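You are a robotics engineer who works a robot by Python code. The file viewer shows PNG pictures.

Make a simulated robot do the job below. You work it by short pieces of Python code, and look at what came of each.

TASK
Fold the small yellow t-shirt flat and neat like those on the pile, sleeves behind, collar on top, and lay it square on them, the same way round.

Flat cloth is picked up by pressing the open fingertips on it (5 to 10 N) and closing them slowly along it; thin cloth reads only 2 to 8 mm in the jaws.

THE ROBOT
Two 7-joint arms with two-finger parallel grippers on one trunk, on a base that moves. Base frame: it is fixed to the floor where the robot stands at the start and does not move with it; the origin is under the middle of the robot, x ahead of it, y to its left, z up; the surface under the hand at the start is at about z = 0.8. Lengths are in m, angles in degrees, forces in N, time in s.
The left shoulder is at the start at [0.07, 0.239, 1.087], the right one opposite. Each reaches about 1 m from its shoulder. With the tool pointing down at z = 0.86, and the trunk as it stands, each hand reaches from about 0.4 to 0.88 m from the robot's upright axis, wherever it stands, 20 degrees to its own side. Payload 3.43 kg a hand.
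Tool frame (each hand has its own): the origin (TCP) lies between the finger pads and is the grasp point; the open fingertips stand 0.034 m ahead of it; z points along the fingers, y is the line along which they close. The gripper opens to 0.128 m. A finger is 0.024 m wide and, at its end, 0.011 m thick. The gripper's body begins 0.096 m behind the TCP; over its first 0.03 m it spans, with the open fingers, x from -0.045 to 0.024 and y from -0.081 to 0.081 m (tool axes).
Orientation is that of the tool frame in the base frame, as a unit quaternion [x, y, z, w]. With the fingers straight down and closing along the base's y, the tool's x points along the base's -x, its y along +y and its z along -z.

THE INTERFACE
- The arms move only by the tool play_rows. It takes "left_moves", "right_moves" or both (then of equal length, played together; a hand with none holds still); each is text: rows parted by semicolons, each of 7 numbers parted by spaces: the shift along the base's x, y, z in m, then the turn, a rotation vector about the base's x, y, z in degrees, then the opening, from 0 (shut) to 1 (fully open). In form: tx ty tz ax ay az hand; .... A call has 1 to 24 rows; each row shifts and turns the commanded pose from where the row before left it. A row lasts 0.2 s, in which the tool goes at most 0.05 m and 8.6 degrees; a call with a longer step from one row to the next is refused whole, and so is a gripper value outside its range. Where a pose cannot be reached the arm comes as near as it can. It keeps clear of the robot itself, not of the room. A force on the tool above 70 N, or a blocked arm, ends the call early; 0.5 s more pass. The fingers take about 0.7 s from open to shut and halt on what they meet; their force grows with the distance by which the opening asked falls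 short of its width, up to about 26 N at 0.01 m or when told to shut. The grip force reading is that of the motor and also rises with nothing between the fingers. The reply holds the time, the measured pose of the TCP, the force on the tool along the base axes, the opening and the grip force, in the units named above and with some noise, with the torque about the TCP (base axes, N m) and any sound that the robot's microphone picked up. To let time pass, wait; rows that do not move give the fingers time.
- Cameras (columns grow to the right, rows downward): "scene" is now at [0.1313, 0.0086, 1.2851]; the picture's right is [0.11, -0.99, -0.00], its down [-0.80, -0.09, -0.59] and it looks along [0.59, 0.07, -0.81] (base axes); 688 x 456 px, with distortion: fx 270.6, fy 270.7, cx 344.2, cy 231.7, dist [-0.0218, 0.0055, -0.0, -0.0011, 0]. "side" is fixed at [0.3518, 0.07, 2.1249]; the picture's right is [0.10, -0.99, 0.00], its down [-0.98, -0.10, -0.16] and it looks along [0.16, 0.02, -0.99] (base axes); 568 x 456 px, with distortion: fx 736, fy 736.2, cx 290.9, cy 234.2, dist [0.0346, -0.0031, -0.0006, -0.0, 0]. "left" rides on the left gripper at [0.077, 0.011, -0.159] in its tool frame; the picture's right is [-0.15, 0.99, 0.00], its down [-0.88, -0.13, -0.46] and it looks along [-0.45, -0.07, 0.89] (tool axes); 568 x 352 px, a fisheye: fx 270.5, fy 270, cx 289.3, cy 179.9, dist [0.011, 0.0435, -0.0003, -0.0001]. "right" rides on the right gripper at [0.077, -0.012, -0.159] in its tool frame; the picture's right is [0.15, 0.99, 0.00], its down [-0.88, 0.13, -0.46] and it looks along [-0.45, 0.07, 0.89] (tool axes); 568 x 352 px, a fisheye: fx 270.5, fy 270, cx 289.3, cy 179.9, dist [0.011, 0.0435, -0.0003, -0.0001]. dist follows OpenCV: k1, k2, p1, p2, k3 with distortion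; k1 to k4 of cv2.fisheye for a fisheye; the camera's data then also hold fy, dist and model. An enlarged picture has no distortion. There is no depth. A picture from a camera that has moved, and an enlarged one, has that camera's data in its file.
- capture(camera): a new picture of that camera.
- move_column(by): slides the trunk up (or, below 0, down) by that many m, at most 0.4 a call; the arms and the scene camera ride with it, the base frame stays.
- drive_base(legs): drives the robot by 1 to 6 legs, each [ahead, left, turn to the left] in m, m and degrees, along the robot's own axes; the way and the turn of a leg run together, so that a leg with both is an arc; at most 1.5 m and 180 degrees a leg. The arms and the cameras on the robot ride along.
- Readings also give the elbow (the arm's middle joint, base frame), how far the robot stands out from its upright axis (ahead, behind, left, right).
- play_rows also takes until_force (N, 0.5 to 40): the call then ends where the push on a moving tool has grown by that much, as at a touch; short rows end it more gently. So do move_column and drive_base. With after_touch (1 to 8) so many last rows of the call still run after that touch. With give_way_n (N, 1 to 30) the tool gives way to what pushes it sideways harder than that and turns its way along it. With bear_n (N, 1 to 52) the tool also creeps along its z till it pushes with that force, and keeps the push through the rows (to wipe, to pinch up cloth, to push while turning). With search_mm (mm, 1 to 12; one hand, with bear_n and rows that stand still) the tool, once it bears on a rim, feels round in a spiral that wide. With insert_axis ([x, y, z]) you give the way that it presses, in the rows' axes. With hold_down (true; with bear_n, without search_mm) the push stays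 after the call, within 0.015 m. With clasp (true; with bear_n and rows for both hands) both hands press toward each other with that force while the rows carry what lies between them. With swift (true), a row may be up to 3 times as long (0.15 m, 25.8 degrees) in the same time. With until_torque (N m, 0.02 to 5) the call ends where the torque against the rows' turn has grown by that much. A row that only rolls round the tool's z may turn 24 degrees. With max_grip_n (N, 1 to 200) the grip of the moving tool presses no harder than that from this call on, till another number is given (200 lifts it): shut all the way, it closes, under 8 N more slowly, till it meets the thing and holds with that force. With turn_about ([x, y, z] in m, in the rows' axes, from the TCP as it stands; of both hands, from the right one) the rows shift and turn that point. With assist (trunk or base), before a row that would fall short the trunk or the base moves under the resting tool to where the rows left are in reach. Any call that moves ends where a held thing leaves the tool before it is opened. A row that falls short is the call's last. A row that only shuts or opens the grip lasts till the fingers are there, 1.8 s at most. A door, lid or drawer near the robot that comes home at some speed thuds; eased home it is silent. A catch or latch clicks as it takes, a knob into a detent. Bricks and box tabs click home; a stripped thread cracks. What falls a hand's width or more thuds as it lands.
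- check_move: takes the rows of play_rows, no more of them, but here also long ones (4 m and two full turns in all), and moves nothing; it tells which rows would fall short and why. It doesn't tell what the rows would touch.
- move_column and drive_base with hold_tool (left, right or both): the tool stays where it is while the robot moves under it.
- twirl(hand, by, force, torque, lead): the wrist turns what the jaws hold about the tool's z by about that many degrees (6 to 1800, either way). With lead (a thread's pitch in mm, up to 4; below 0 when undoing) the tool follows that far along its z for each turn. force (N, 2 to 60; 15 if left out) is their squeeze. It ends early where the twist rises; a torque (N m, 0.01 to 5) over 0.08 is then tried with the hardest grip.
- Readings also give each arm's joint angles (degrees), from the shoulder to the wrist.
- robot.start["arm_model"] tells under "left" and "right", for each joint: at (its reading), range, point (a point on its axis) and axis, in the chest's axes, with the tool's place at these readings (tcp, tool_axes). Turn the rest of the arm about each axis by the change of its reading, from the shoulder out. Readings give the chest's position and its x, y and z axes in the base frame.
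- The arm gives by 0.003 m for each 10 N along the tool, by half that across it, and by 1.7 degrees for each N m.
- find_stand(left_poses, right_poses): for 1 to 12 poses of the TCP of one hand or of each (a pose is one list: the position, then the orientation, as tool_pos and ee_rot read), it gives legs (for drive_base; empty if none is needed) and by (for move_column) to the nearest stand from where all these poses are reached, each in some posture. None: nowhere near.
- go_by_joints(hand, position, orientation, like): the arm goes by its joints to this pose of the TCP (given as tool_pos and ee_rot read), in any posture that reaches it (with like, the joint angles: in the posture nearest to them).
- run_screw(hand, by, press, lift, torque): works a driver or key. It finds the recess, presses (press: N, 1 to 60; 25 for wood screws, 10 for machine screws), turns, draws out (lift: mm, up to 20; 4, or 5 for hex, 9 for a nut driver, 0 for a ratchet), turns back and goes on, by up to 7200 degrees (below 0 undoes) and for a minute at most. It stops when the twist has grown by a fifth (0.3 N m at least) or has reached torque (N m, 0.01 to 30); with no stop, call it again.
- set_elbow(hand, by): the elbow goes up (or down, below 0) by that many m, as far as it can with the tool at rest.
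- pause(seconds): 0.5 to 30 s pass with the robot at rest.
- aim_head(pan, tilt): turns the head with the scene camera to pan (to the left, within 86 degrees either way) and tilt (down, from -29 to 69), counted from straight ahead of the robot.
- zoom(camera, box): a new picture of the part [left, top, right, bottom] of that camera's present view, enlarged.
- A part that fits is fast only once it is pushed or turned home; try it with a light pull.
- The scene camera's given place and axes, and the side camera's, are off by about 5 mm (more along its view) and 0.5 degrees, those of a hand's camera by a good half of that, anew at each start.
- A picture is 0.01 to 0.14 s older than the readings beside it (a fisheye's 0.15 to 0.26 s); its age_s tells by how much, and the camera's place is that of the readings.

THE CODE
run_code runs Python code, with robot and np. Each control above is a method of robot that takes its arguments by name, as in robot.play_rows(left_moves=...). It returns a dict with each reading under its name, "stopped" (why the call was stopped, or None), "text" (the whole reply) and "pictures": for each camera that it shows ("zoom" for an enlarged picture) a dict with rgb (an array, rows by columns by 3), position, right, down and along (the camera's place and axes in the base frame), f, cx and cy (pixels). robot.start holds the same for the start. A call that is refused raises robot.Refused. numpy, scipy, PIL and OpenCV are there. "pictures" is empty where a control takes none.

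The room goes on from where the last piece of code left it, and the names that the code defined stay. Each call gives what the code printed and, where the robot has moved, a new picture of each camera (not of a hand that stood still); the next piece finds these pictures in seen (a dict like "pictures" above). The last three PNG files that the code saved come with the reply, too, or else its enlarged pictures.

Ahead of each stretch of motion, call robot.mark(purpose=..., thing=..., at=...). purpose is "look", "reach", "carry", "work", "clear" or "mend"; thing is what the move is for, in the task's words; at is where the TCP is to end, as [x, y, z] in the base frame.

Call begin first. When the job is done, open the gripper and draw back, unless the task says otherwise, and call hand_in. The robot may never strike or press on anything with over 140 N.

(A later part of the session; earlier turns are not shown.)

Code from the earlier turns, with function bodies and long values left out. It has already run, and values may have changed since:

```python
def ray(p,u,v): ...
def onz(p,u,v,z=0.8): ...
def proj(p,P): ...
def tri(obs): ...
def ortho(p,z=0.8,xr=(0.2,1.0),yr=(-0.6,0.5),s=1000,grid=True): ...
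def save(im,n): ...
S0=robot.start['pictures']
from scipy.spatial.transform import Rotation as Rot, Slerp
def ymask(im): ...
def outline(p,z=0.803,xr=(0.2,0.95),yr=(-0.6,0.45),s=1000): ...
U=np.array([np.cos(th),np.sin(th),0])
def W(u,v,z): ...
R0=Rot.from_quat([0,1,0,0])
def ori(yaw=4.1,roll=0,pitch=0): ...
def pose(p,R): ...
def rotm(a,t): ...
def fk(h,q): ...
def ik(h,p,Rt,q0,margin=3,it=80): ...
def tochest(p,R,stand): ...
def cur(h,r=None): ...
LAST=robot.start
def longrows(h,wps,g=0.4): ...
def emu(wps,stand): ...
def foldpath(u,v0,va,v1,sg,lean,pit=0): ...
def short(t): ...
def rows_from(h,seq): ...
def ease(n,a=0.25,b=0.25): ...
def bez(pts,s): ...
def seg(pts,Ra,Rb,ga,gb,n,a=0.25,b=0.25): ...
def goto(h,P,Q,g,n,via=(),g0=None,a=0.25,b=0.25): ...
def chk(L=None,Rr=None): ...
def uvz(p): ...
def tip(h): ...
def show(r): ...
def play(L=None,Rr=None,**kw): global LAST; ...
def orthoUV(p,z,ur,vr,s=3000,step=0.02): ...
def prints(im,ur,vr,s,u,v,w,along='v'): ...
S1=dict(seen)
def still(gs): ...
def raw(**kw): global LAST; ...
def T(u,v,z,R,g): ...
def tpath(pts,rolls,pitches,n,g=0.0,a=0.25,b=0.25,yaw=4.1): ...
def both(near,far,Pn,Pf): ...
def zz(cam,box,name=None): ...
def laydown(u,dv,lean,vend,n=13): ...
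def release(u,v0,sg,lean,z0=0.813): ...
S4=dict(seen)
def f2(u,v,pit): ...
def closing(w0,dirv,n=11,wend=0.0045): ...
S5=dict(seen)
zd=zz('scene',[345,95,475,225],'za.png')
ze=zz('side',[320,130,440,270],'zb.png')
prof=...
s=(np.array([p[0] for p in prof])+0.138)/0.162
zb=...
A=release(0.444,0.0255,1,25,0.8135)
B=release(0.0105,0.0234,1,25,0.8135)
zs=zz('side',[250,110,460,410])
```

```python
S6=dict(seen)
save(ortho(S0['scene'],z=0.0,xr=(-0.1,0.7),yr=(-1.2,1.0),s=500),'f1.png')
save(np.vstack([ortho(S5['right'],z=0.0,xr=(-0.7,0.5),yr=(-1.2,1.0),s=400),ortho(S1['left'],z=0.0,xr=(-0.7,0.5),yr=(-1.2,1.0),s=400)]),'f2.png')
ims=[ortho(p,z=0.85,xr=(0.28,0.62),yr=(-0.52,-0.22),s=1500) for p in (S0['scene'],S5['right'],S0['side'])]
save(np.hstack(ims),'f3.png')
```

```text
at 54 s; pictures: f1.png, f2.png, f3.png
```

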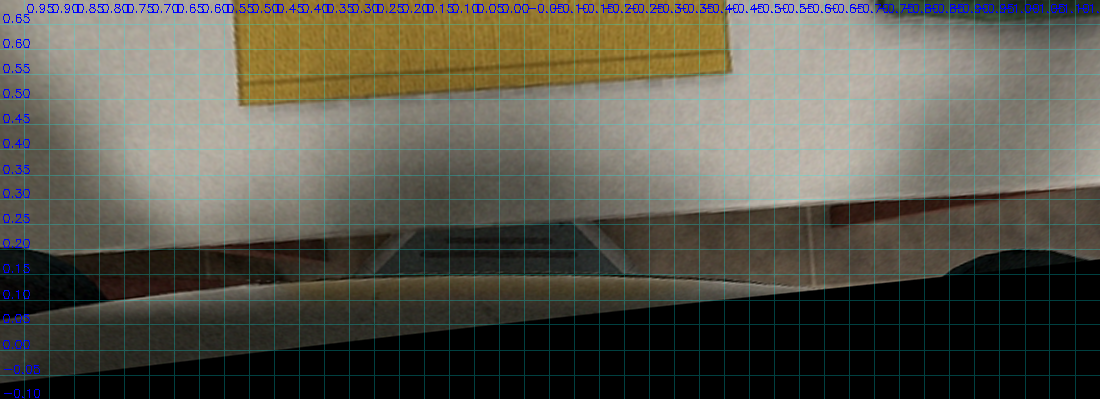

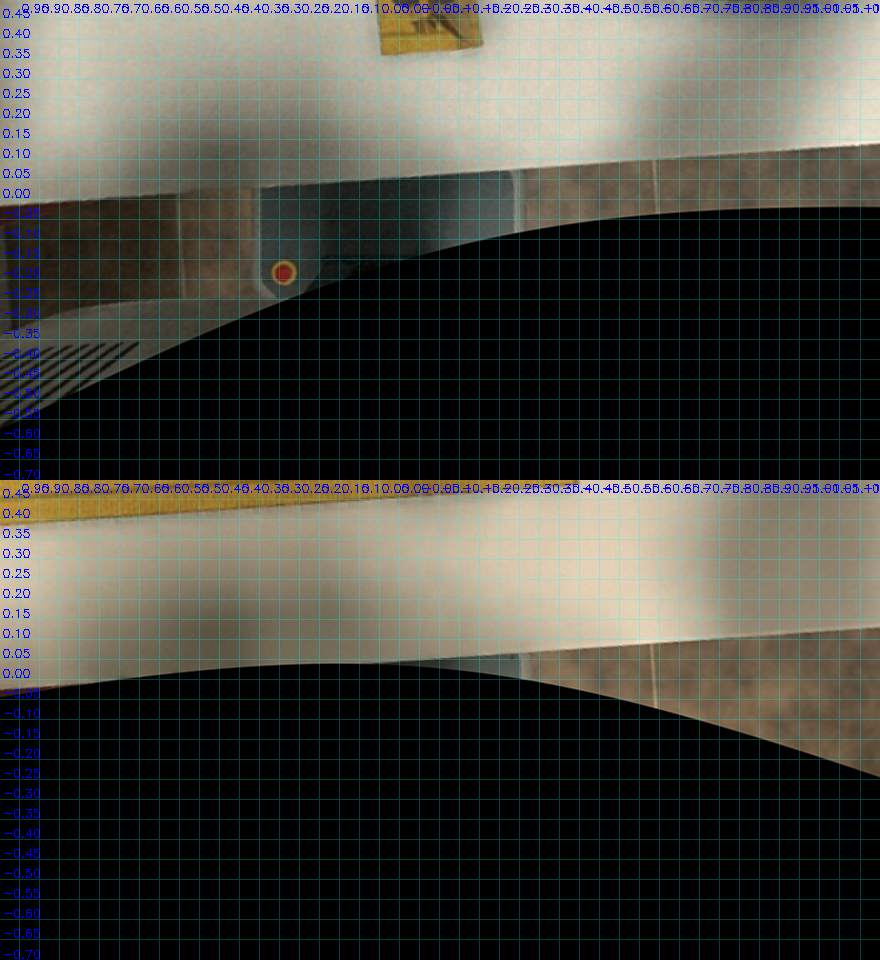

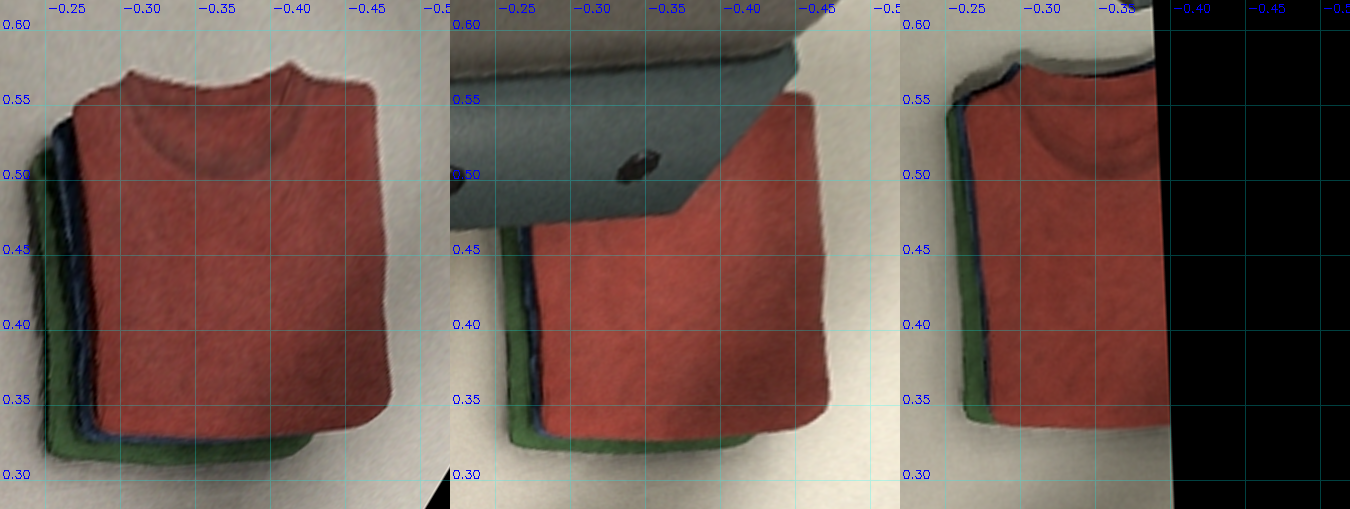

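```python
def ori2(spin,pitch=0,roll=0,yaw=4.1):
    return Rot.from_euler('z',yaw,degrees=True)*Rot.from_euler('y',pitch,degrees=True)*Rot.from_euler('x',roll,degrees=True)*Rot.from_euler('z',spin,degrees=True)*R0
def finalpath(sg,spin,roll=0):
    vp=-0.0525+sg*0.0775; vq=-0.396+sg*0.0775
    return [T(0.235,vp,0.805,ori2(spin,0,roll),0),T(0.33,vp,1.07,ori2(spin,0,roll),0),T(0.28,vq,1.105,ori2(spin,0,roll),0),T(0.16,vq,0.98,ori2(spin,-12,roll),0),T(0.042,vq,0.868,ori2(spin,-25,roll),0),T(0.015,vq,0.91,ori2(spin,-18,roll),0)]
print(ori2(-90).as_matrix()[:,0],ori2(-90,-25).as_matrix()[:,2])
def q_now(h): return np.array(LAST[h+'_joint angles'],float)
def track(h,path,stand,q0):
    q=q0.copy(); out=[]
    for p,R,g in path:
        pc,Rc=tochest(p,R,stand); q,e=ik(h,pc,Rc,q); out.append((q.copy(),e))
    return out
seeds={'left':[[105,20,-95,105,-75,80,q7] for q7 in (-170,)],'right':[[105,20,-95,105,-75,80,-170]]}
for stand in [(-0.1,-0.1,0,0.0),(-0.1,-0.2,0,0.0),(-0.1,-0.2,0,0.12),(-0.05,-0.2,0,0.12),(-0.05,-0.2,0,0.25)]:
    print(stand)
    for h,sg in (('left',1),('right',-1)):
        for spin,q7 in ((-90*sg,-165),(90*sg,-10)):
            o=track(h,finalpath(sg,spin),stand,np.array([105,20,-95,105,-75,80,q7],float))
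            print('  ',h,'out' if spin*sg<0 else 'in',[round(e,3) for q,e in o],'q7',[int(q[6]) for q,e in o],'q4',[int(q[3]) for q,e in o],'q2',[int(q[1]) for q,e in o],'q6',[int(q[5]) for q,e in o],'q3',[int(q[2]) for q,e in o])
```

```text
[-0.0715  0.9974  0.    ] [ 0.4215  0.0302 -0.9063]
(-0.1, -0.1, 0, 0.0)
   left out [np.float64(0.119), np.float64(0.206), np.float64(0.168), np.float64(0.046), np.float64(0.0), np.float64(0.0)] q7 [-165, -165, -165, -165, -143, -148] q4 [117, 105, 76, 88, 105, 104] q2 [31, 29, -2, -7, -15, -14] q6 [85, 87, 87, 87, 84, 85] q3 [-99, -96, -86, -91, -100, -93]
   left in [np.float64(0.0), np.float64(0.0), np.float64(0.073), np.float64(0.0), np.float64(0.0), np.float64(0.0)] q7 [-20, -43, -22, 2, 34, 31] q4 [99, 61, 52, 78, 105, 104] q2 [32, 20, -6, -9, -14, -13] q6 [79, 102, 101, 97, 93, 95] q3 [-104, -96, -76, -83, -94, -87]
   right out [np.float64(0.125), np.float64(0.243), np.float64(0.311), np.float64(0.191), np.float64(0.164), np.float64(0.158)] q7 [-165, -165, -165, -165, -165, -165] q4 [108, 97, 118, 139, 139, 139] q2 [14, 14, 42, 50, 50, 46] q6 [83, 78, 92, 95, 96, 81] q3 [-97, -97, -97, -97, -97, -121]
   right in [np.float64(0.0), np.float64(0.0), np.float64(0.0), np.float64(0.0), np.float64(0.076), np.float64(0.065)] q7 [-21, -50, -66, -42, -46, -38] q4 [86, 40, 60, 111, 129, 129] q2 [12, -1, 34, 59, 58, 65] q6 [79, 103, 109, 90, 111, 111] q3 [-102, -94, -96, -96, -15, -29]
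(-0.1, -0.2, 0, 0.0)
   left out [np.float64(0.154), np.float64(0.264), np.float64(0.155), np.float64(0.029), np.float64(0.0), np.float64(0.0)] q7 [-165, -165, -168, -168, -140, -144] q4 [123, 110, 84, 99, 121, 120] q2 [41, 37, 7, 4, -3, -1] q6 [85, 85, 88, 91, 89, 89] q3 [-102, -102, -88, -88, -98, -91]
   left in [np.float64(0.0), np.float64(0.0), np.float64(0.0), np.float64(0.0), np.float64(0.0), np.float64(0.0)] q7 [-30, -51, -38, 1, 41, 34] q4 [100, 63, 34, 94, 121, 120] q2 [43, 29, -10, 4, -5, -2] q6 [80, 103, 105, 82, 75, 75] q3 [-104, -98, -94, -98, -107, -100]
   right out [np.float64(0.117), np.float64(0.212), np.float64(0.254), np.float64(0.145), np.float64(0.133), np.float64(0.125)] q7 [-165, -165, -165, -165, -165, -165] q4 [98, 92, 111, 134, 134, 134] q2 [4, 4, 35, 41, 39, 39] q6 [82, 64, 96, 98, 102, 101] q3 [-96, -107, -86, -87, -87, -85]
   right in [np.float64(0.0), np.float64(0.012), np.float64(0.0), np.float64(0.0), np.float64(0.083), np.float64(0.072)] q7 [-21, -54, -55, -28, -24, -18] q4 [74, 19, 63, 114, 131, 131] q2 [0, -17, 27, 49, 49, 51] q6 [80, 105, 110, 93, 111, 111] q3 [-101, -90, -88, -88, -45, -52]
(-0.1, -0.2, 0, 0.12)
   left out [np.float64(0.162), np.float64(0.216), np.float64(0.151), np.float64(0.055), np.float64(0.0), np.float64(0.0)] q7 [-165, -165, -165, -165, -127, -134] q4 [120, 112, 95, 99, 120, 121] q2 [41, 34, 5, 7, -13, -9] q6 [90, 65, 62, 68, 67, 65] q3 [-89, -123, -112, -112, -121, -115]
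   left in [np.float64(0.0), np.float64(0.0), np.float64(0.0), np.float64(0.0), np.float64(0.0), np.float64(0.0)] q7 [-29, -46, -29, 8, 49, 43] q4 [96, 73, 53, 98, 120, 121] q2 [41, 33, -3, 2, -10, -6] q6 [70, 92, 94, 74, 75, 73] q3 [-109, -101, -97, -105, -117, -110]
   right out [np.float64(0.123), np.float64(0.209), np.float64(0.238), np.float64(0.108), np.float64(0.067), np.float64(0.088)] q7 [-165, -165, -165, -165, -165, -165] q4 [102, 95, 116, 134, 134, 134] q2 [9, 5, 33, 39, 40, 32] q6 [48, 44, 65, 70, 53, 52] q3 [-123, -123, -123, -123, -144, -144]
   right in [np.float64(0.0), np.float64(0.0), np.float64(0.0), np.float64(0.0), np.float64(0.065), np.float64(0.069)] q7 [-21, -46, -50, -24, -35, -26] q4 [70, 35, 75, 119, 134, 134] q2 [-1, -12, 32, 50, 45, 48] q6 [73, 95, 97, 79, 106, 111] q3 [-106, -96, -96, -101, -36, -42]
(-0.05, -0.2, 0, 0.12)
   left out [np.float64(0.148), np.float64(0.202), np.float64(0.113), np.float64(0.0), np.float64(0.0), np.float64(0.0)] q7 [-165, -165, -165, -163, -126, -129] q4 [126, 118, 93, 106, 125, 126] q2 [42, 38, 7, 4, -10, -8] q6 [98, 77, 86, 83, 87, 85] q3 [-82, -112, -90, -97, -111, -103]
   left in [np.float64(0.0), np.float64(0.0), np.float64(0.0), np.float64(0.0), np.float64(0.0), np.float64(0.0)] q7 [-22, -39, -19, 16, 58, 52] q4 [107, 86, 68, 106, 125, 126] q2 [45, 39, 0, 2, -14, -11] q6 [70, 92, 91, 73, 76, 73] q3 [-110, -101, -97, -105, -117, -109]
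   right out [np.float64(0.082), np.float64(0.157), np.float64(0.204), np.float64(0.119), np.float64(0.073), np.float64(0.086)] q7 [-165, -165, -165, -165, -169, -169] q4 [97, 92, 118, 141, 141, 141] q2 [2, 3, 35, 41, 47, 38] q6 [72, 95, 108, 110, 55, 53] q3 [-108, -82, -74, -70, -144, -144]
   right in [np.float64(0.0), np.float64(0.0), np.float64(0.0), np.float64(0.0), np.float64(0.133), np.float64(0.135)] q7 [-12, -33, -43, -18, -41, -29] q4 [81, 56, 88, 128, 128, 128] q2 [0, -5, 37, 53, 41, 48] q6 [72, 92, 96, 80, 111, 111] q3 [-107, -95, -96, -101, -30, -43]
(-0.05, -0.2, 0, 0.25)
   left out [np.float64(0.124), np.float64(0.156), np.float64(0.087), np.float64(0.0), np.float64(0.0), np.float64(0.0)] q7 [-165, -165, -168, -158, -123, -126] q4 [114, 117, 92, 105, 116, 120] q2 [41, 35, 4, 0, -14, -11] q6 [72, 61, 77, 71, 81, 80] q3 [-108, -129, -102, -111, -126, -119]
   left in [np.float64(0.0), np.float64(0.0), np.float64(0.0), np.float64(0.0), np.float64(0.0), np.float64(0.0)] q7 [-23, -37, -15, 22, 58, 54] q4 [97, 90, 74, 105, 116, 120] q2 [40, 40, 2, 0, -15, -12] q6 [59, 80, 82, 69, 80, 77] q3 [-115, -106, -101, -113, -127, -120]
   right out [np.float64(0.07), np.float64(0.129), np.float64(0.173), np.float64(0.084), np.float64(0.047), np.float64(0.063)] q7 [-168, -168, -168, -168, -168, -166] q4 [90, 94, 121, 136, 136, 136] q2 [0, -7, 37, 45, 50, 46] q6 [50, 41, 82, 84, 68, 55] q3 [-125, -132, -106, -106, -128, -143]
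   right in [np.float64(0.0), np.float64(0.0), np.float64(0.0), np.float64(0.0), np.float64(0.027), np.float64(0.054)] q7 [-16, -30, -41, -14, -46, -47] q4 [70, 61, 93, 126, 138, 138] q2 [-2, -3, 39, 51, 40, 37] q6 [64, 83, 84, 71, 93, 110] q3 [-112, -100, -102, -110, -29, -23]
at 54 s; pictures: none, as the robot has not moved
```

```python
def fp(sg,roll,half=0.08):
    vp=-0.0525+sg*half; vq=-0.396+sg*half; sp=90*sg; ro=-sg*roll
    return [T(0.235,vp,0.86,ori2(sp,0,ro),0),T(0.235,vp,0.805,ori2(sp,0,ro),0),T(0.31,vp,1.07,ori2(sp,-8,ro),0),T(0.28,vq,1.105,ori2(sp,-10,ro),0),T(0.16,vq,0.98,ori2(sp,-15,ro),0),T(0.042,vq,0.868,ori2(sp,-25,ro),0),T(0.015,vq,0.91,ori2(sp,-18,ro),0)]
for roll in (0,5,7,9,11,13,15):
    Lp=[(W(0.3,0.12,0.95),ori2(45,0,-roll))]+[x[:2] for x in fp(1,roll)[:2]]; Rp=[(W(0.15,-0.2,0.95),ori2(-45,0,roll))]+[x[:2] for x in fp(-1,roll)[:2]]
    print(roll,short(robot.check_move(left_moves=longrows('left',Lp),right_moves=longrows('right',Rp))['text']))
res=[]
for x in (-0.13,-0.16,-0.19):
  for y in (-0.15,-0.2,-0.25):
    for dz in (0,0.06,0.12,0.2):
        st=(x,y,0,dz); E=0;q4=[];q2=[];q6=[]
        for h,sg in (('left',1),('right',-1)):
            o=track(h,fp(sg,11),st,np.array([105,20,-95,105,-75,80,-10.]))
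            E+=sum(e for q,e in o); q4+=[q[3] for q,e in o]; q2+=[q[1] for q,e in o]; q6+=[q[5] for q,e in o]
        if E<0.01: print(st,'q4',int(min(q4)),int(max(q4)),'q2',int(min(q2)),'q6',int(max(q6)))
```

```text
0 every row is in reach
5 every row is in reach
7 every row is in reach
9 every row is in reach
11 every row is in reach
13 every row is in reach
15 every row is in reach
(-0.13, -0.15, 0, 0) q4 46 139 q2 -5 q6 98
(-0.13, -0.15, 0, 0.06) q4 55 139 q2 -4 q6 92
(-0.13, -0.15, 0, 0.12) q4 61 138 q2 -5 q6 86
(-0.13, -0.15, 0, 0.2) q4 65 135 q2 -6 q6 79
(-0.13, -0.2, 0, 0.12) q4 57 140 q2 0 q6 85
(-0.13, -0.2, 0, 0.2) q4 61 138 q2 1 q6 78
(-0.13, -0.25, 0, 0.2) q4 52 139 q2 -5 q6 77
(-0.16, -0.15, 0, 0) q4 30 135 q2 -11 q6 98
(-0.16, -0.15, 0, 0.06) q4 43 134 q2 -6 q6 92
(-0.16, -0.15, 0, 0.12) q4 51 134 q2 -4 q6 87
(-0.16, -0.15, 0, 0.2) q4 56 130 q2 -4 q6 79
(-0.16, -0.2, 0, 0) q4 27 137 q2 -10 q6 97
(-0.16, -0.2, 0, 0.06) q4 40 137 q2 -5 q6 91
(-0.16, -0.2, 0, 0.12) q4 46 136 q2 -3 q6 86
(-0.16, -0.2, 0, 0.2) q4 50 133 q2 -1 q6 78
(-0.16, -0.25, 0, 0.06) q4 23 138 q2 -16 q6 90
(-0.16, -0.25, 0, 0.12) q4 34 137 q2 -11 q6 85
(-0.16, -0.25, 0, 0.2) q4 40 134 q2 -9 q6 77
(-0.19, -0.15, 0, 0.06) q4 25 129 q2 -13 q6 93
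(-0.19, -0.15, 0, 0.12) q4 37 129 q2 -8 q6 87
(-0.19, -0.15, 0, 0.2) q4 44 126 q2 -6 q6 80
(-0.19, -0.2, 0, 0.06) q4 9 132 q2 -17 q6 92
(-0.19, -0.2, 0, 0.12) q4 30 131 q2 -9 q6 86
(-0.19, -0.2, 0, 0.2) q4 36 128 q2 -6 q6 79
(-0.19, -0.25, 0, 0.2) q4 16 129 q2 -19 q6 80
at 54 s; pictures: scene, side
```

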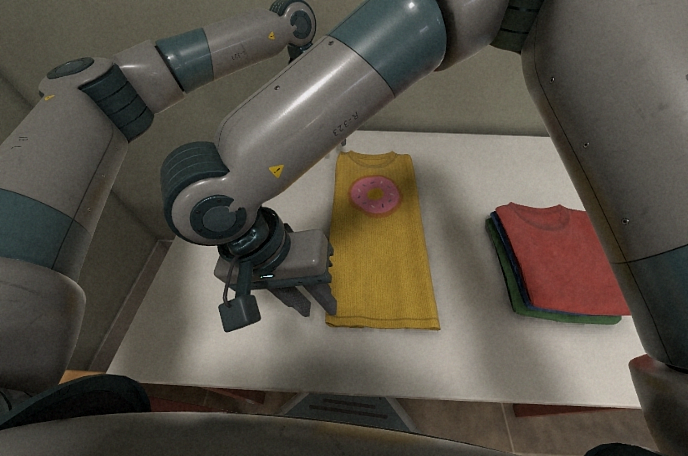

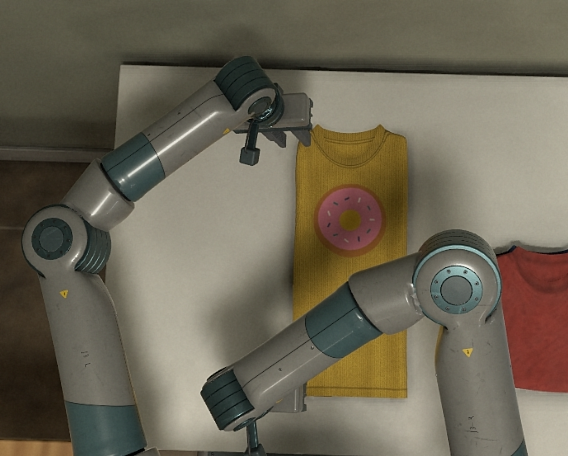

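```python
# S4: left hand upright at tcp [0.7215,0.0944,0.8952]; camera optical centre 0.159 above, housing just behind it
for z in (1.055,1.075):
    for nm,px in (('near edge',(436,178)),('far edge',(436,110))):
        pass
im=orthoUV(S4['side'],1.065,(0.30,0.52),(-0.06,0.16),3500,0.01); 
im2=orthoUV(S1['side'],1.065,(0.30,0.52),(-0.21,0.01),3500,0.01)
save(np.hstack([im,im2]),'o.png'); print('tool axis at u',0.4443,0.4507,'v',0.0475,-0.1024)
za=zz('scene',[150,130,350,340],'za.png')
```

```text
tool axis at u 0.4443 0.4507 v 0.0475 -0.1024
at 54 s; pictures: o.png, za.png
```

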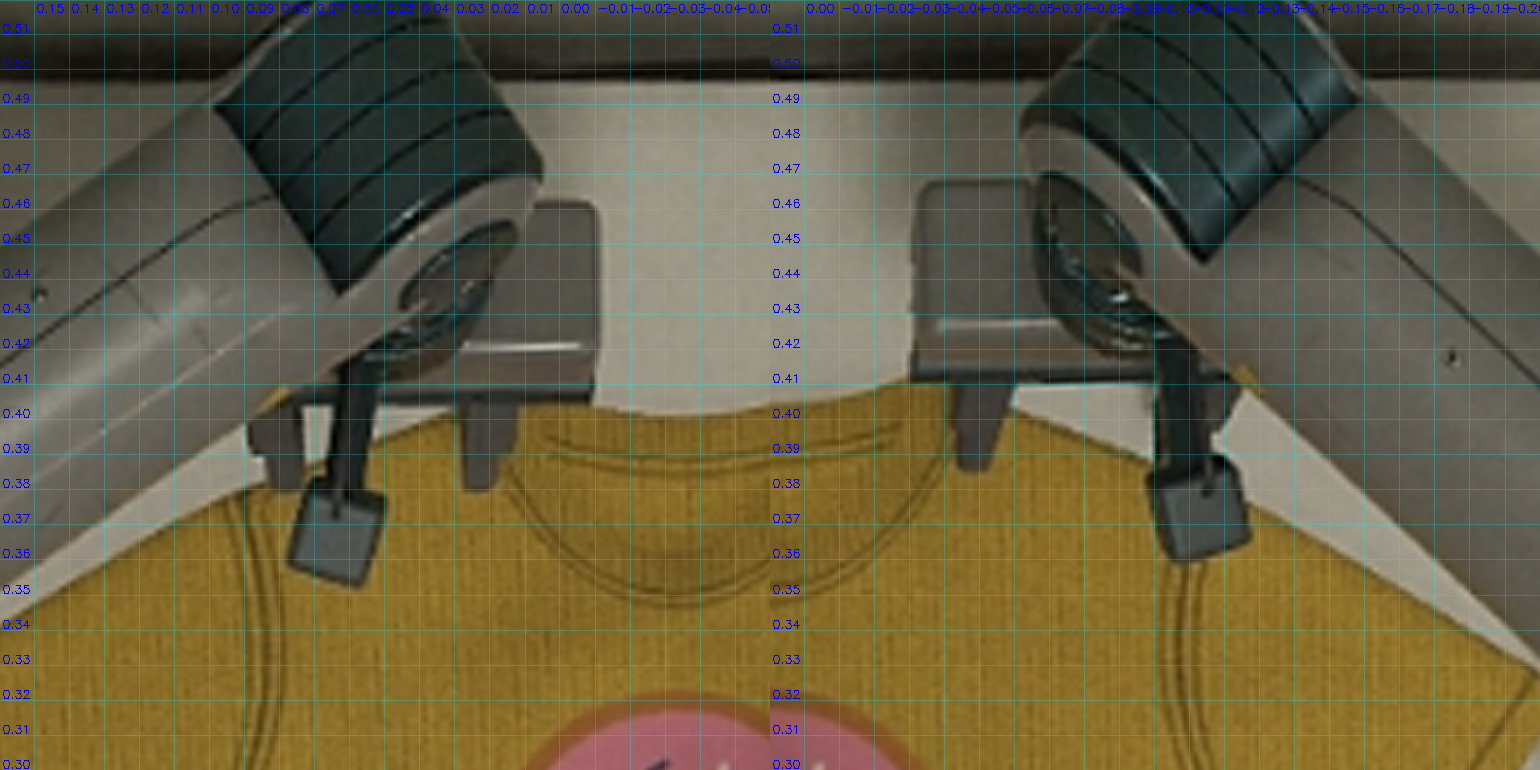

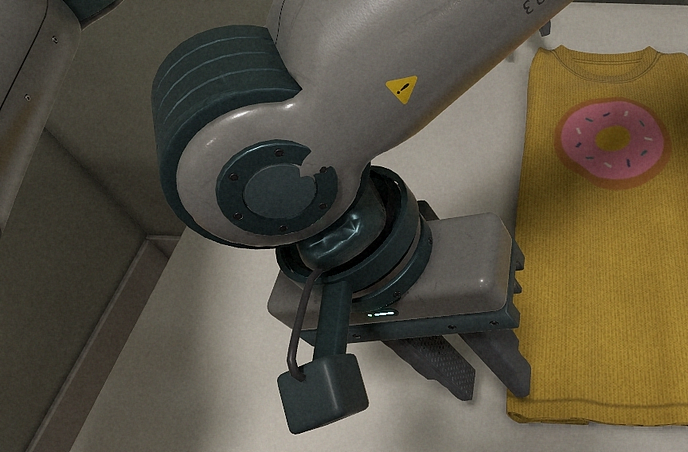

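```python
for st in [(-0.14,-0.15,0,0),(-0.15,-0.16,0,0),(-0.16,-0.17,0,0),(-0.15,-0.17,0,0.08)]:
    Lp=emu([x[:2] for x in fp(1,8,0.077)],st); Rp=emu([x[:2] for x in fp(-1,8,0.077)],st)
    print(st,short(robot.check_move(left_moves=longrows('left',Lp),right_moves=longrows('right',Rp))['text']))
    for h,sg in (('left',1),('right',-1)):
        o=track(h,fp(sg,8,0.077),st,np.array([105,20,-95,105,-75,80,-10.])); print('   ',h,[int(q[3]) for q,e in o],round(sum(e for q,e in o),4))
```

```text
(-0.14, -0.15, 0, 0) every row is in reach
    left [91, 92, 69, 36, 88, 115, 114] 0.0006
    right [74, 74, 46, 63, 107, 139, 137] 0.0005
(-0.15, -0.16, 0, 0) every row is in reach
    left [89, 89, 66, 34, 87, 115, 114] 0.0004
    right [70, 70, 40, 60, 105, 138, 136] 0.0004
(-0.16, -0.17, 0, 0) every row is in reach
    left [86, 87, 63, 30, 87, 115, 114] 0.0002
    right [66, 66, 32, 57, 104, 137, 135] 0.0003
(-0.15, -0.17, 0, 0.08) every row is in reach
    left [89, 87, 74, 50, 92, 116, 116] 0.0001
    right [69, 67, 49, 70, 109, 138, 138] 0.0004
at 54 s; pictures: scene, side
```

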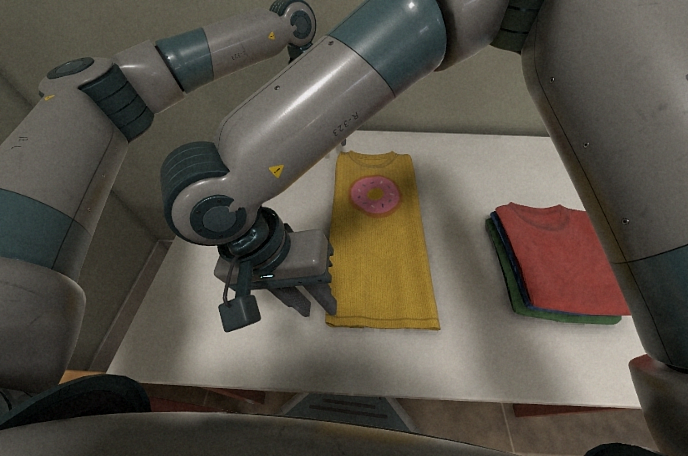

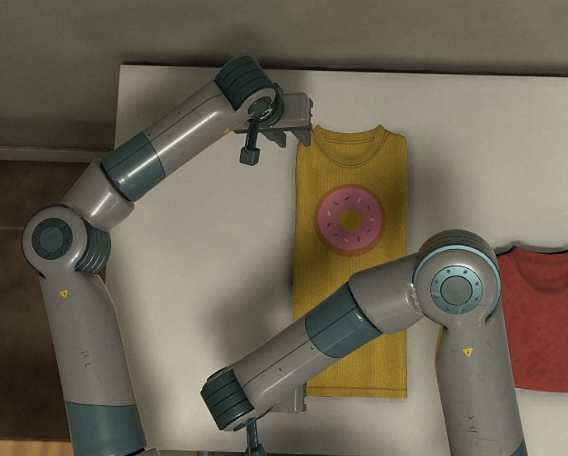

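```python
robot.mark(purpose='reach',thing='yellow t-shirt, middle fold line at both edges',at=W(0.235,0.0245,0.84).tolist())
r=robot.drive_base(legs=[[-0.15,-0.15,0]]); LAST=r; show(r); print(r['robot x, y, heading'],r['chest position'])
```

```text
stopped: None t 55.9
left tcp [0.5686, -0.0441, 0.8844] tip uvz [ 0.282  -0.0887  0.8517] F [-0.2, 0.2, -0.1] w 0.0334 gf 0.0 q [88.1, 26.5, -81.9, 76.0, -84.1, 83.9, -127.0]
right tcp [0.1365, -0.0759, 0.8842] tip uvz [-0.1511 -0.0897  0.8515] F [-0.6, -0.9, 0.1] w 0.0334 gf 0.1 q [112.2, -11.6, -99.4, 122.6, -68.9, 80.5, -56.7]
[-0.1516, -0.1497, -0.0] [-0.1465, -0.1487, 1.0862]
at 56 s; pictures: scene, right, left, side
```

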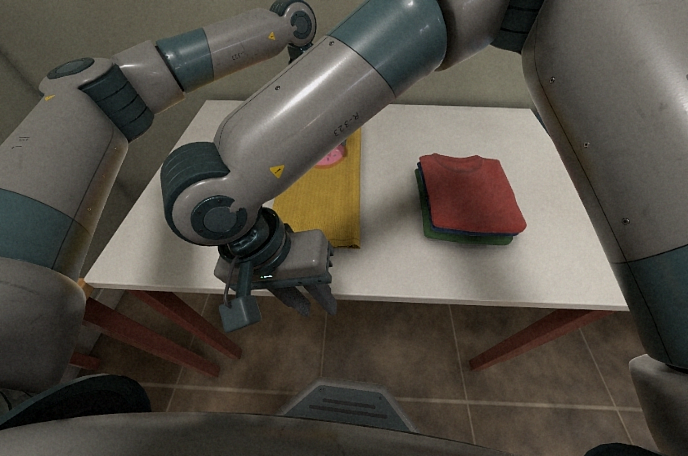

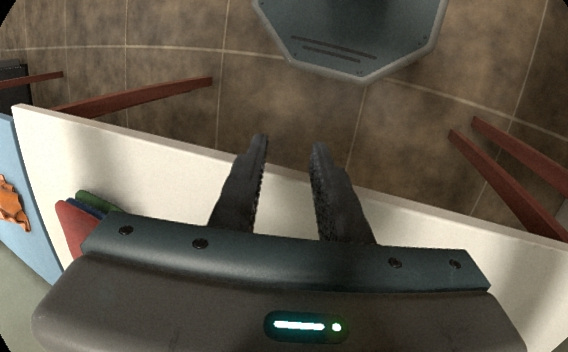

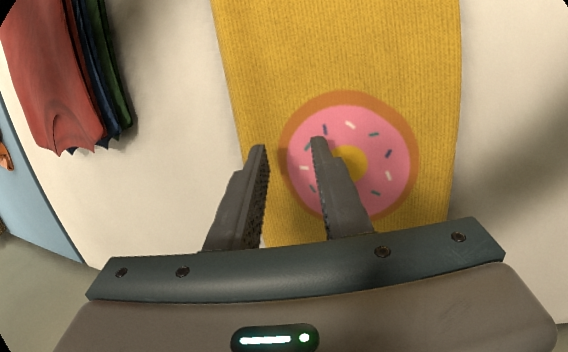

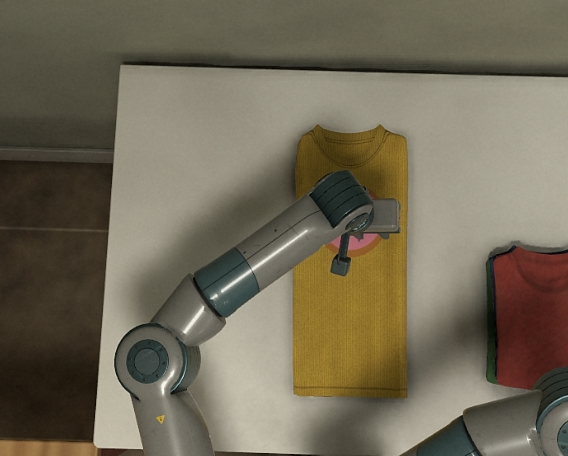

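```python
S7=dict(seen)
def spheres(h,p,R):
    s=1 if h=='left' else -1
    pts=[(-0.01,y,-0.12,0.04) for y in (-0.055,0,0.055)]+[(0.082,s*0.011,-0.168,0.017),(0,0,-0.17,0.045),(0,0,-0.236,0.058),(0,0.04,-0.03,0.02),(0,-0.04,-0.03,0.02)]
    a=np.array(pts); return p+R.apply(a[:,:3]),a[:,3]
def gap(A,B):
    g=[]
    for (p,R,_),(q,Q,_) in zip(A,B):
        a,ra=spheres('left',p,R); b,rb=spheres('right',q,Q)
        g.append((np.linalg.norm(a[:,None]-b[None],axis=2)-ra[:,None]-rb[None]).min())
    return np.round(g,3)
RL=ori2(90,0,-8); RR=ori2(-90,0,8); uM=0.235; vL,vR=0.0245,-0.1295; gM=0.49
hL=T(uM,vL+0.007,0.86,RL,gM)[0]; hR=T(uM,vR-0.007,0.86,RR,gM)[0]
A=goto('left',hL,RL,gM,14,via=[W(0.26,0.0,0.91)],a=0.15,b=0.4); B=goto('right',hR,RR,gM,14,via=[W(0.1,-0.19,0.93)])
print(gap(A,B))
if gap(A,B).min()>0.008 and chk(A,B):
    r=play(A,B)
```

```text
[0.27  0.245 0.211 0.169 0.131 0.1   0.077 0.065 0.066 0.075 0.054 0.037
 0.03  0.028]
check: every row is in reach
stopped: None t 59.3
left tcp [0.5133, 0.068, 0.8936] tip uvz [0.235  0.0316 0.8599] F [-0.7, 0.3, 0.1] w 0.0616 gf 0.0 q [91.7, 39.8, -85.7, 90.5, -84.4, 88.8, -35.0]
right tcp [0.5262, -0.1097, 0.8934] tip uvz [ 0.2352 -0.1372  0.8597] F [0.5, 0.1, -0.3] w 0.0623 gf 0.0 q [104.4, 8.2, -108.0, 73.4, -67.2, 72.6, -34.1]
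at 59 s; pictures: scene, right, left, side
```

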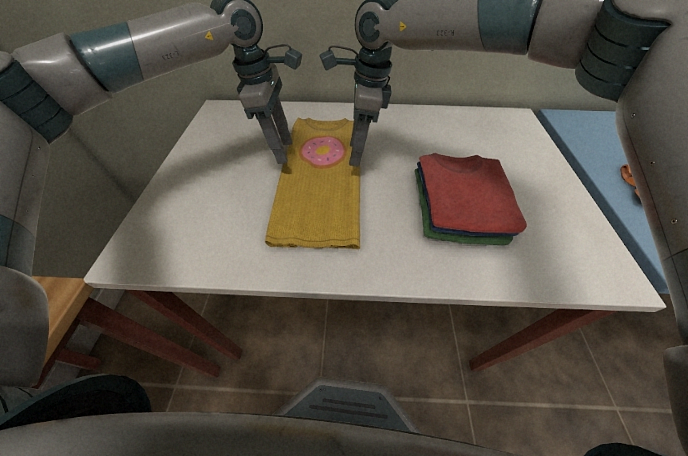

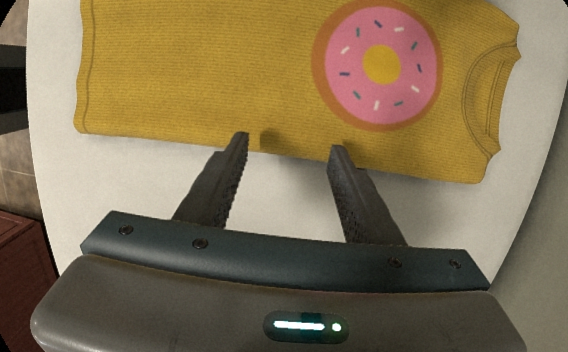

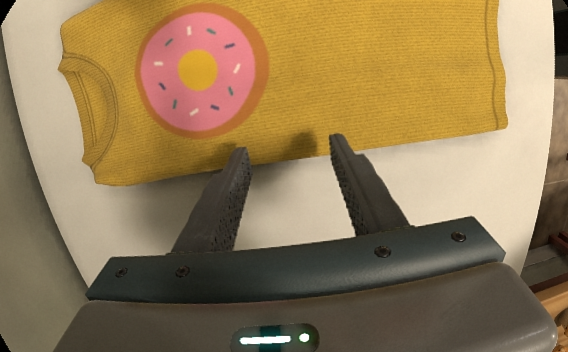

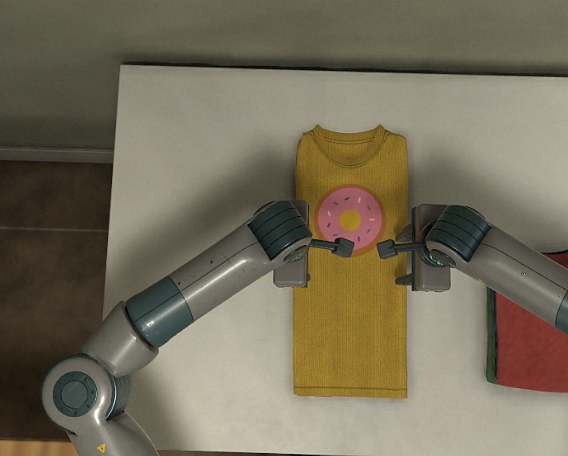

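```python
S8=dict(seen)
ur=(-0.03,0.52); vr=(-0.2,0.1); ims=[]
for k in ('left','right','side'):
    im=orthoUV(S8[k],0.808,ur,vr,1700)
    for v in (vL,vR): prints(im,ur,vr,1700,uM,v,0.062,'u')
    ims.append(im)
save(np.hstack(ims),'o.png')
za=zz('scene',[255,205,375,265],'za.png')
```

```text
at 59 s; pictures: o.png, za.png
```

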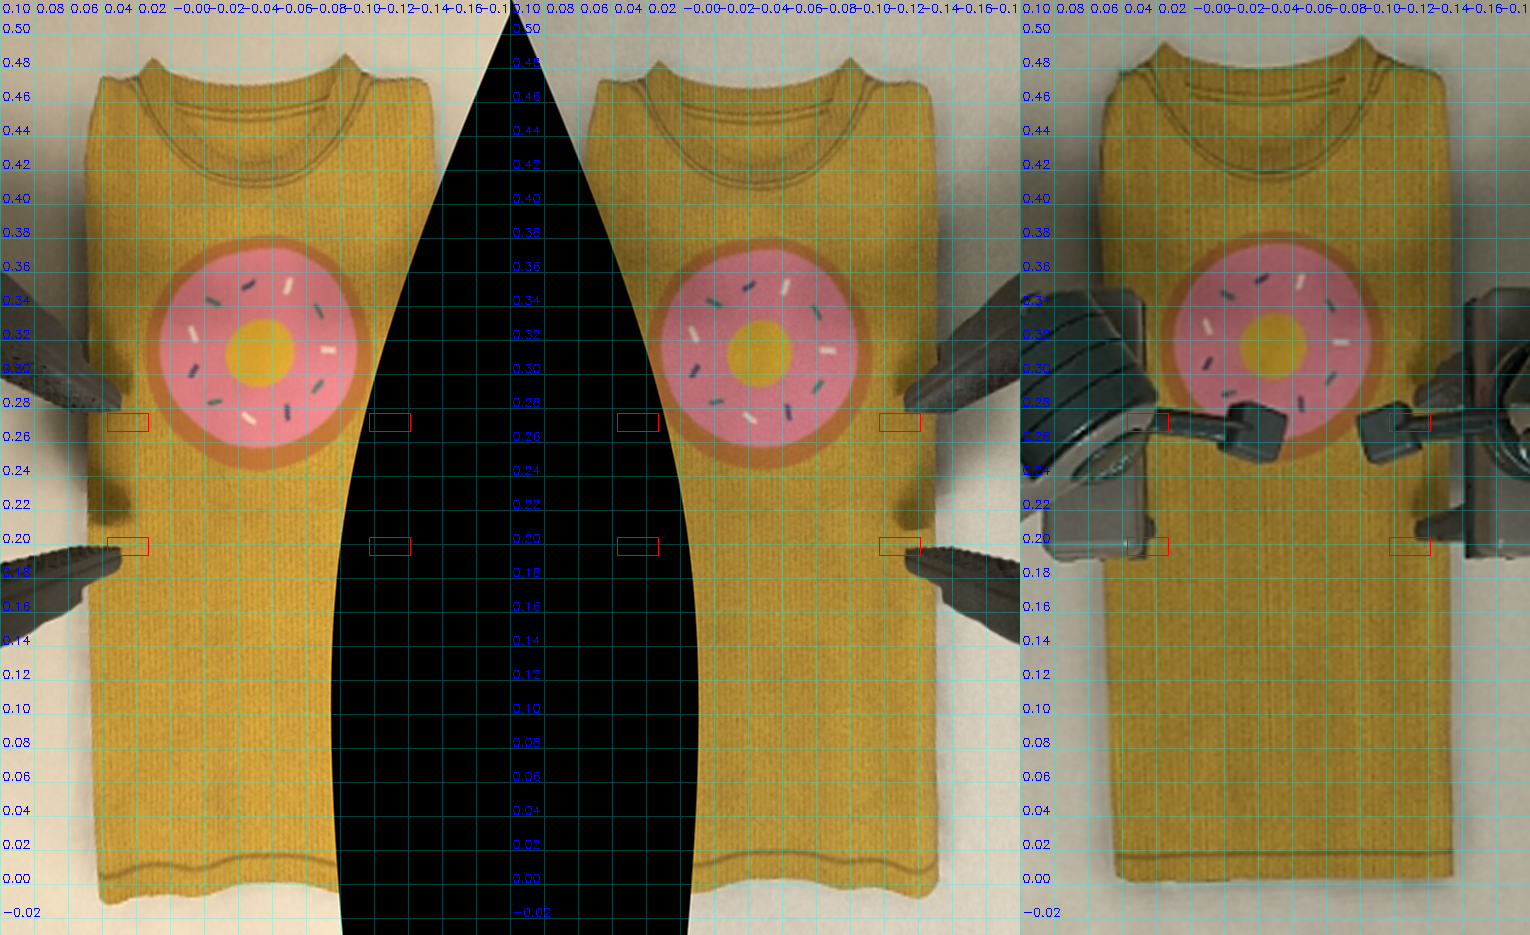

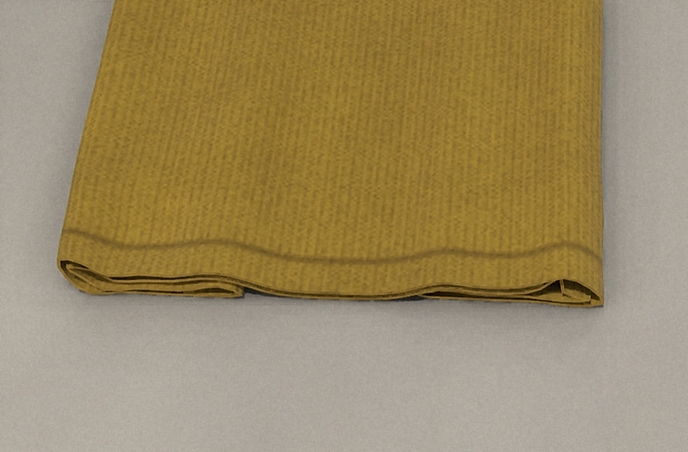

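```python
uM=0.233; vL,vR=0.0235,-0.1275
A=goto('left',T(uM,vL+0.0015,0.818,RL,0)[0],RL,0.483,4,g0=0.483); B=goto('right',T(uM,vR-0.0015,0.818,RR,0)[0],RR,0.487,4,g0=0.487)
print(gap(A,B))
r=play(A,B)
r=raw(left_moves=still([0.483]*8),right_moves=still([0.487]*8),bear_n=8)
print(r['left_wrist_torque'],r['right_wrist_torque'])
za=zz('scene',[250,140,390,215],'za.png')
```

```text
[0.025 0.021 0.016 0.014]
stopped: None t 60.7
left tcp [0.5112, 0.0609, 0.8517] tip uvz [0.2324 0.0247 0.818 ] F [-0.4, 1.0, -0.2] w 0.0616 gf 0.2 q [89.0, 39.5, -87.9, 91.4, -86.6, 84.8, -34.3]
right tcp [0.5236, -0.1014, 0.8513] tip uvz [ 0.2331 -0.1287  0.8176] F [0.6, 0.3, -0.5] w 0.0623 gf 0.0 q [101.8, 7.0, -110.3, 73.6, -68.8, 68.9, -33.2]
stopped: None t 62.4
left tcp [0.5114, 0.0592, 0.839] tip uvz [0.2325 0.023  0.8053] F [-0.1, 2.2, 7.6] w 0.0616 gf 0.2 q [87.8, 39.2, -88.2, 91.0, -87.6, 83.9, -34.4]
right tcp [0.5232, -0.0991, 0.839] tip uvz [ 0.233  -0.1265  0.8053] F [0.1, -0.7, 8.9] w 0.0623 gf 0.1 q [100.6, 6.5, -110.7, 73.0, -69.6, 68.2, -33.2]
[-0.04, 0.06, 0.0] [-0.22, 0.11, 0.03]
at 62 s; pictures: scene, right, left, side, za.png
```

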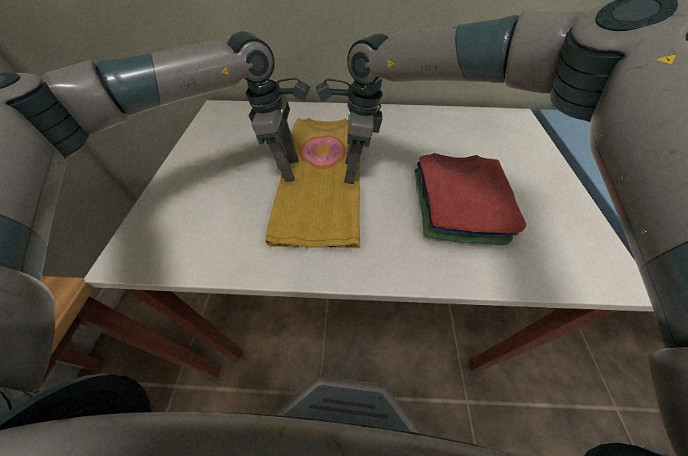

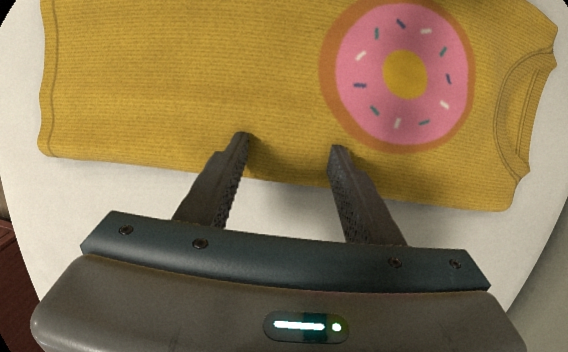

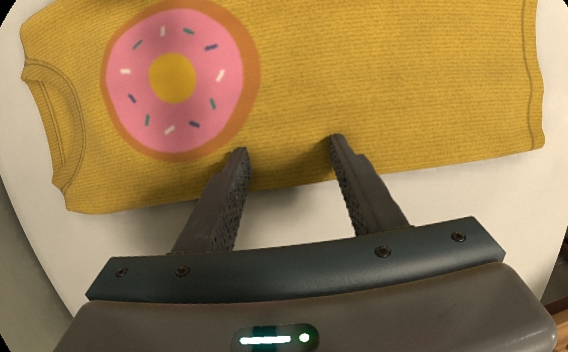

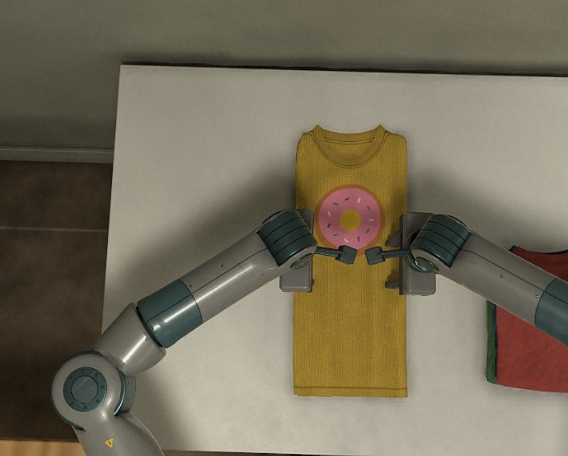

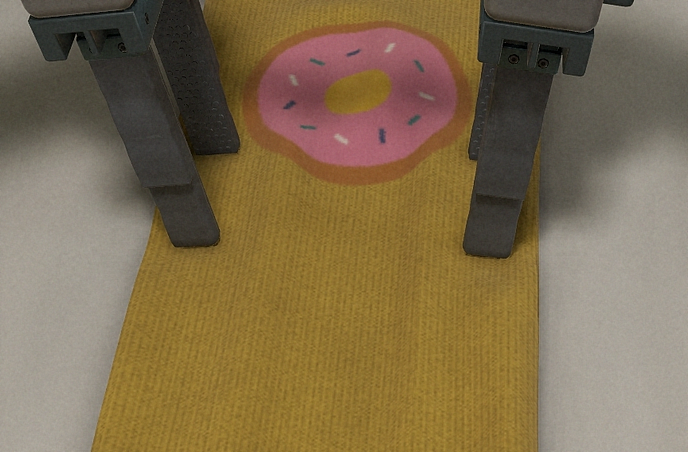

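```python
r=raw(left_moves=closing(0.0616,U,13,0.009),right_moves=closing(0.0623,U,13,0.009),bear_n=8)
za=zz('scene',[250,130,390,215],'za.png'); zl=zz('left',[170,40,400,230],'zl.png'); zr=zz('right',[170,40,400,230],'zr.png')
```

```text
stopped: None t 70.5
left tcp [0.5373, 0.0595, 0.8394] tip uvz [0.2583 0.0213 0.8057] F [-0.4, 0.4, 7.7] w 0.0084 gf 9.1 q [87.7, 36.8, -87.7, 84.6, -86.9, 84.2, -38.4]
right tcp [0.5484, -0.0973, 0.8391] tip uvz [ 0.2584 -0.1263  0.8054] F [-0.3, 0.7, 8.1] w 0.0087 gf 10.4 q [99.2, 4.7, -109.7, 66.1, -68.9, 69.9, -37.3]
at 71 s; pictures: scene, right, left, side, za.png, zl.png, zr.png
```

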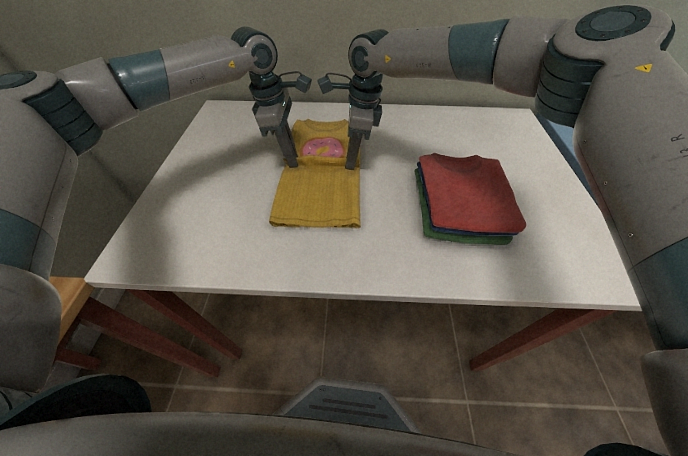

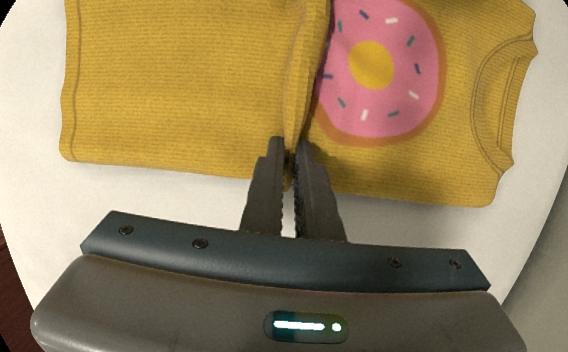

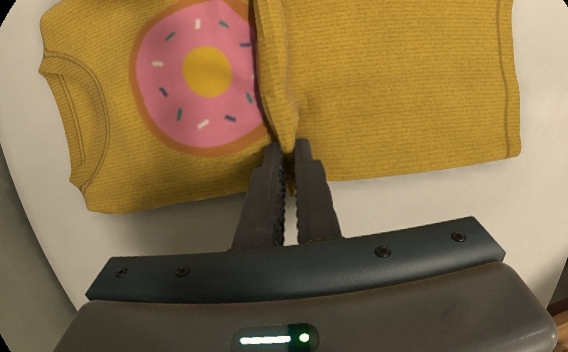

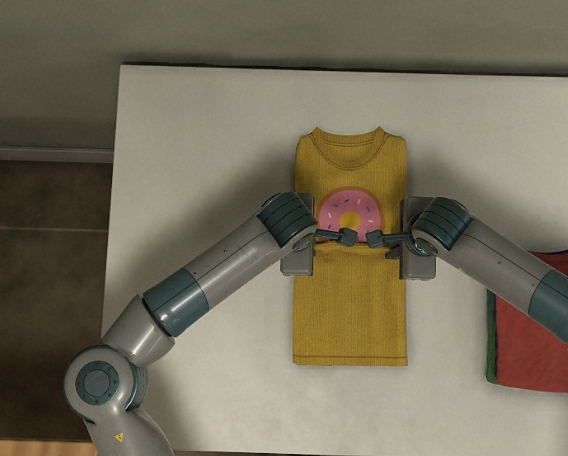

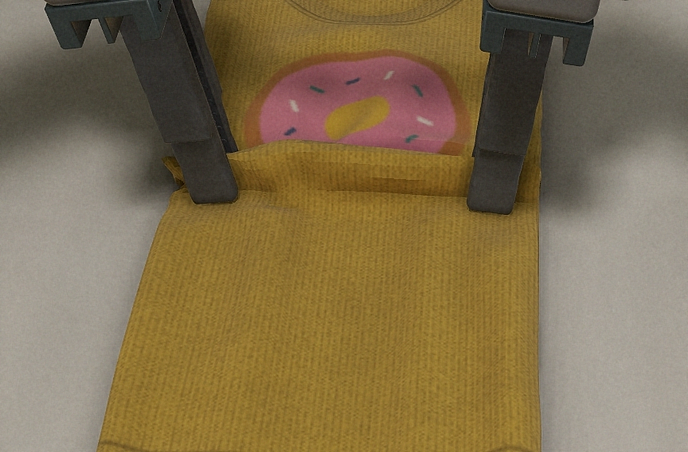

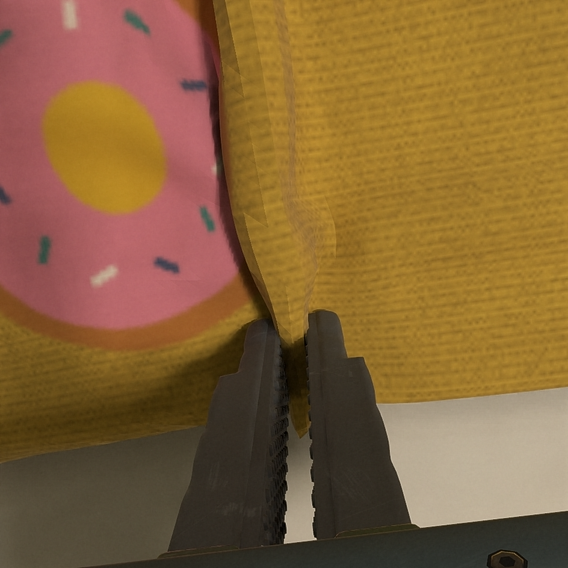

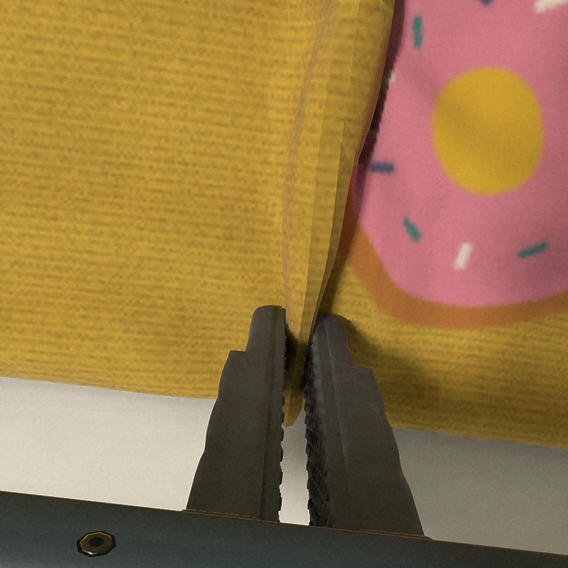

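```python
def pair(pts,pitches,n,half=0.0745,g=0.0,a=0.25,b=0.25,halfs=None):
    s=ease(n,a,b); P=bez(pts,s); A=[];B=[]
    for i in range(n):
        pt=np.interp(s[i],np.linspace(0,1,len(pitches)),pitches); u,v,z=P[i]
        hf=half if halfs is None else np.interp(s[i],np.linspace(0,1,len(halfs)),halfs)
        A.append(T(u,v+hf,z,ori2(90,pt,-8),g)); B.append(T(u,v-hf,z,ori2(-90,pt,8),g))
    return A,B
A,B=pair([[0.2583,-0.0525,0.8055],[0.27,-0.0525,0.835],[0.33,-0.0525,0.87],[0.315,-0.056,0.98],[0.305,-0.07,1.07]],[0,-3,-6],16,halfs=[0.074,0.0755,0.0755,0.0755])
print(gap(A,B).min())
if chk(A,B):
    robot.mark(purpose='work',thing='yellow t-shirt: fold in half, hem behind',at=A[-1][0].tolist())
    r=play(A,B)
```

```text
0.008
check: every row is in reach
stopped: None t 75.0
left tcp [0.5823, 0.0478, 1.0992] tip uvz [0.3058 0.0065 1.0657] F [0.0, 0.0, -1.1] w 0.0084 gf 8.8 q [107.3, 27.7, -81.0, 66.3, -80.9, 101.5, -44.6]
right tcp [0.5937, -0.1142, 1.0991] tip uvz [ 0.3054 -0.1465  1.0656] F [0.1, 0.6, -0.5] w 0.0084 gf 10.5 q [114.7, -0.3, -100.3, 43.7, -63.2, 91.3, -50.4]
at 75 s; pictures: scene, right, left, side
```

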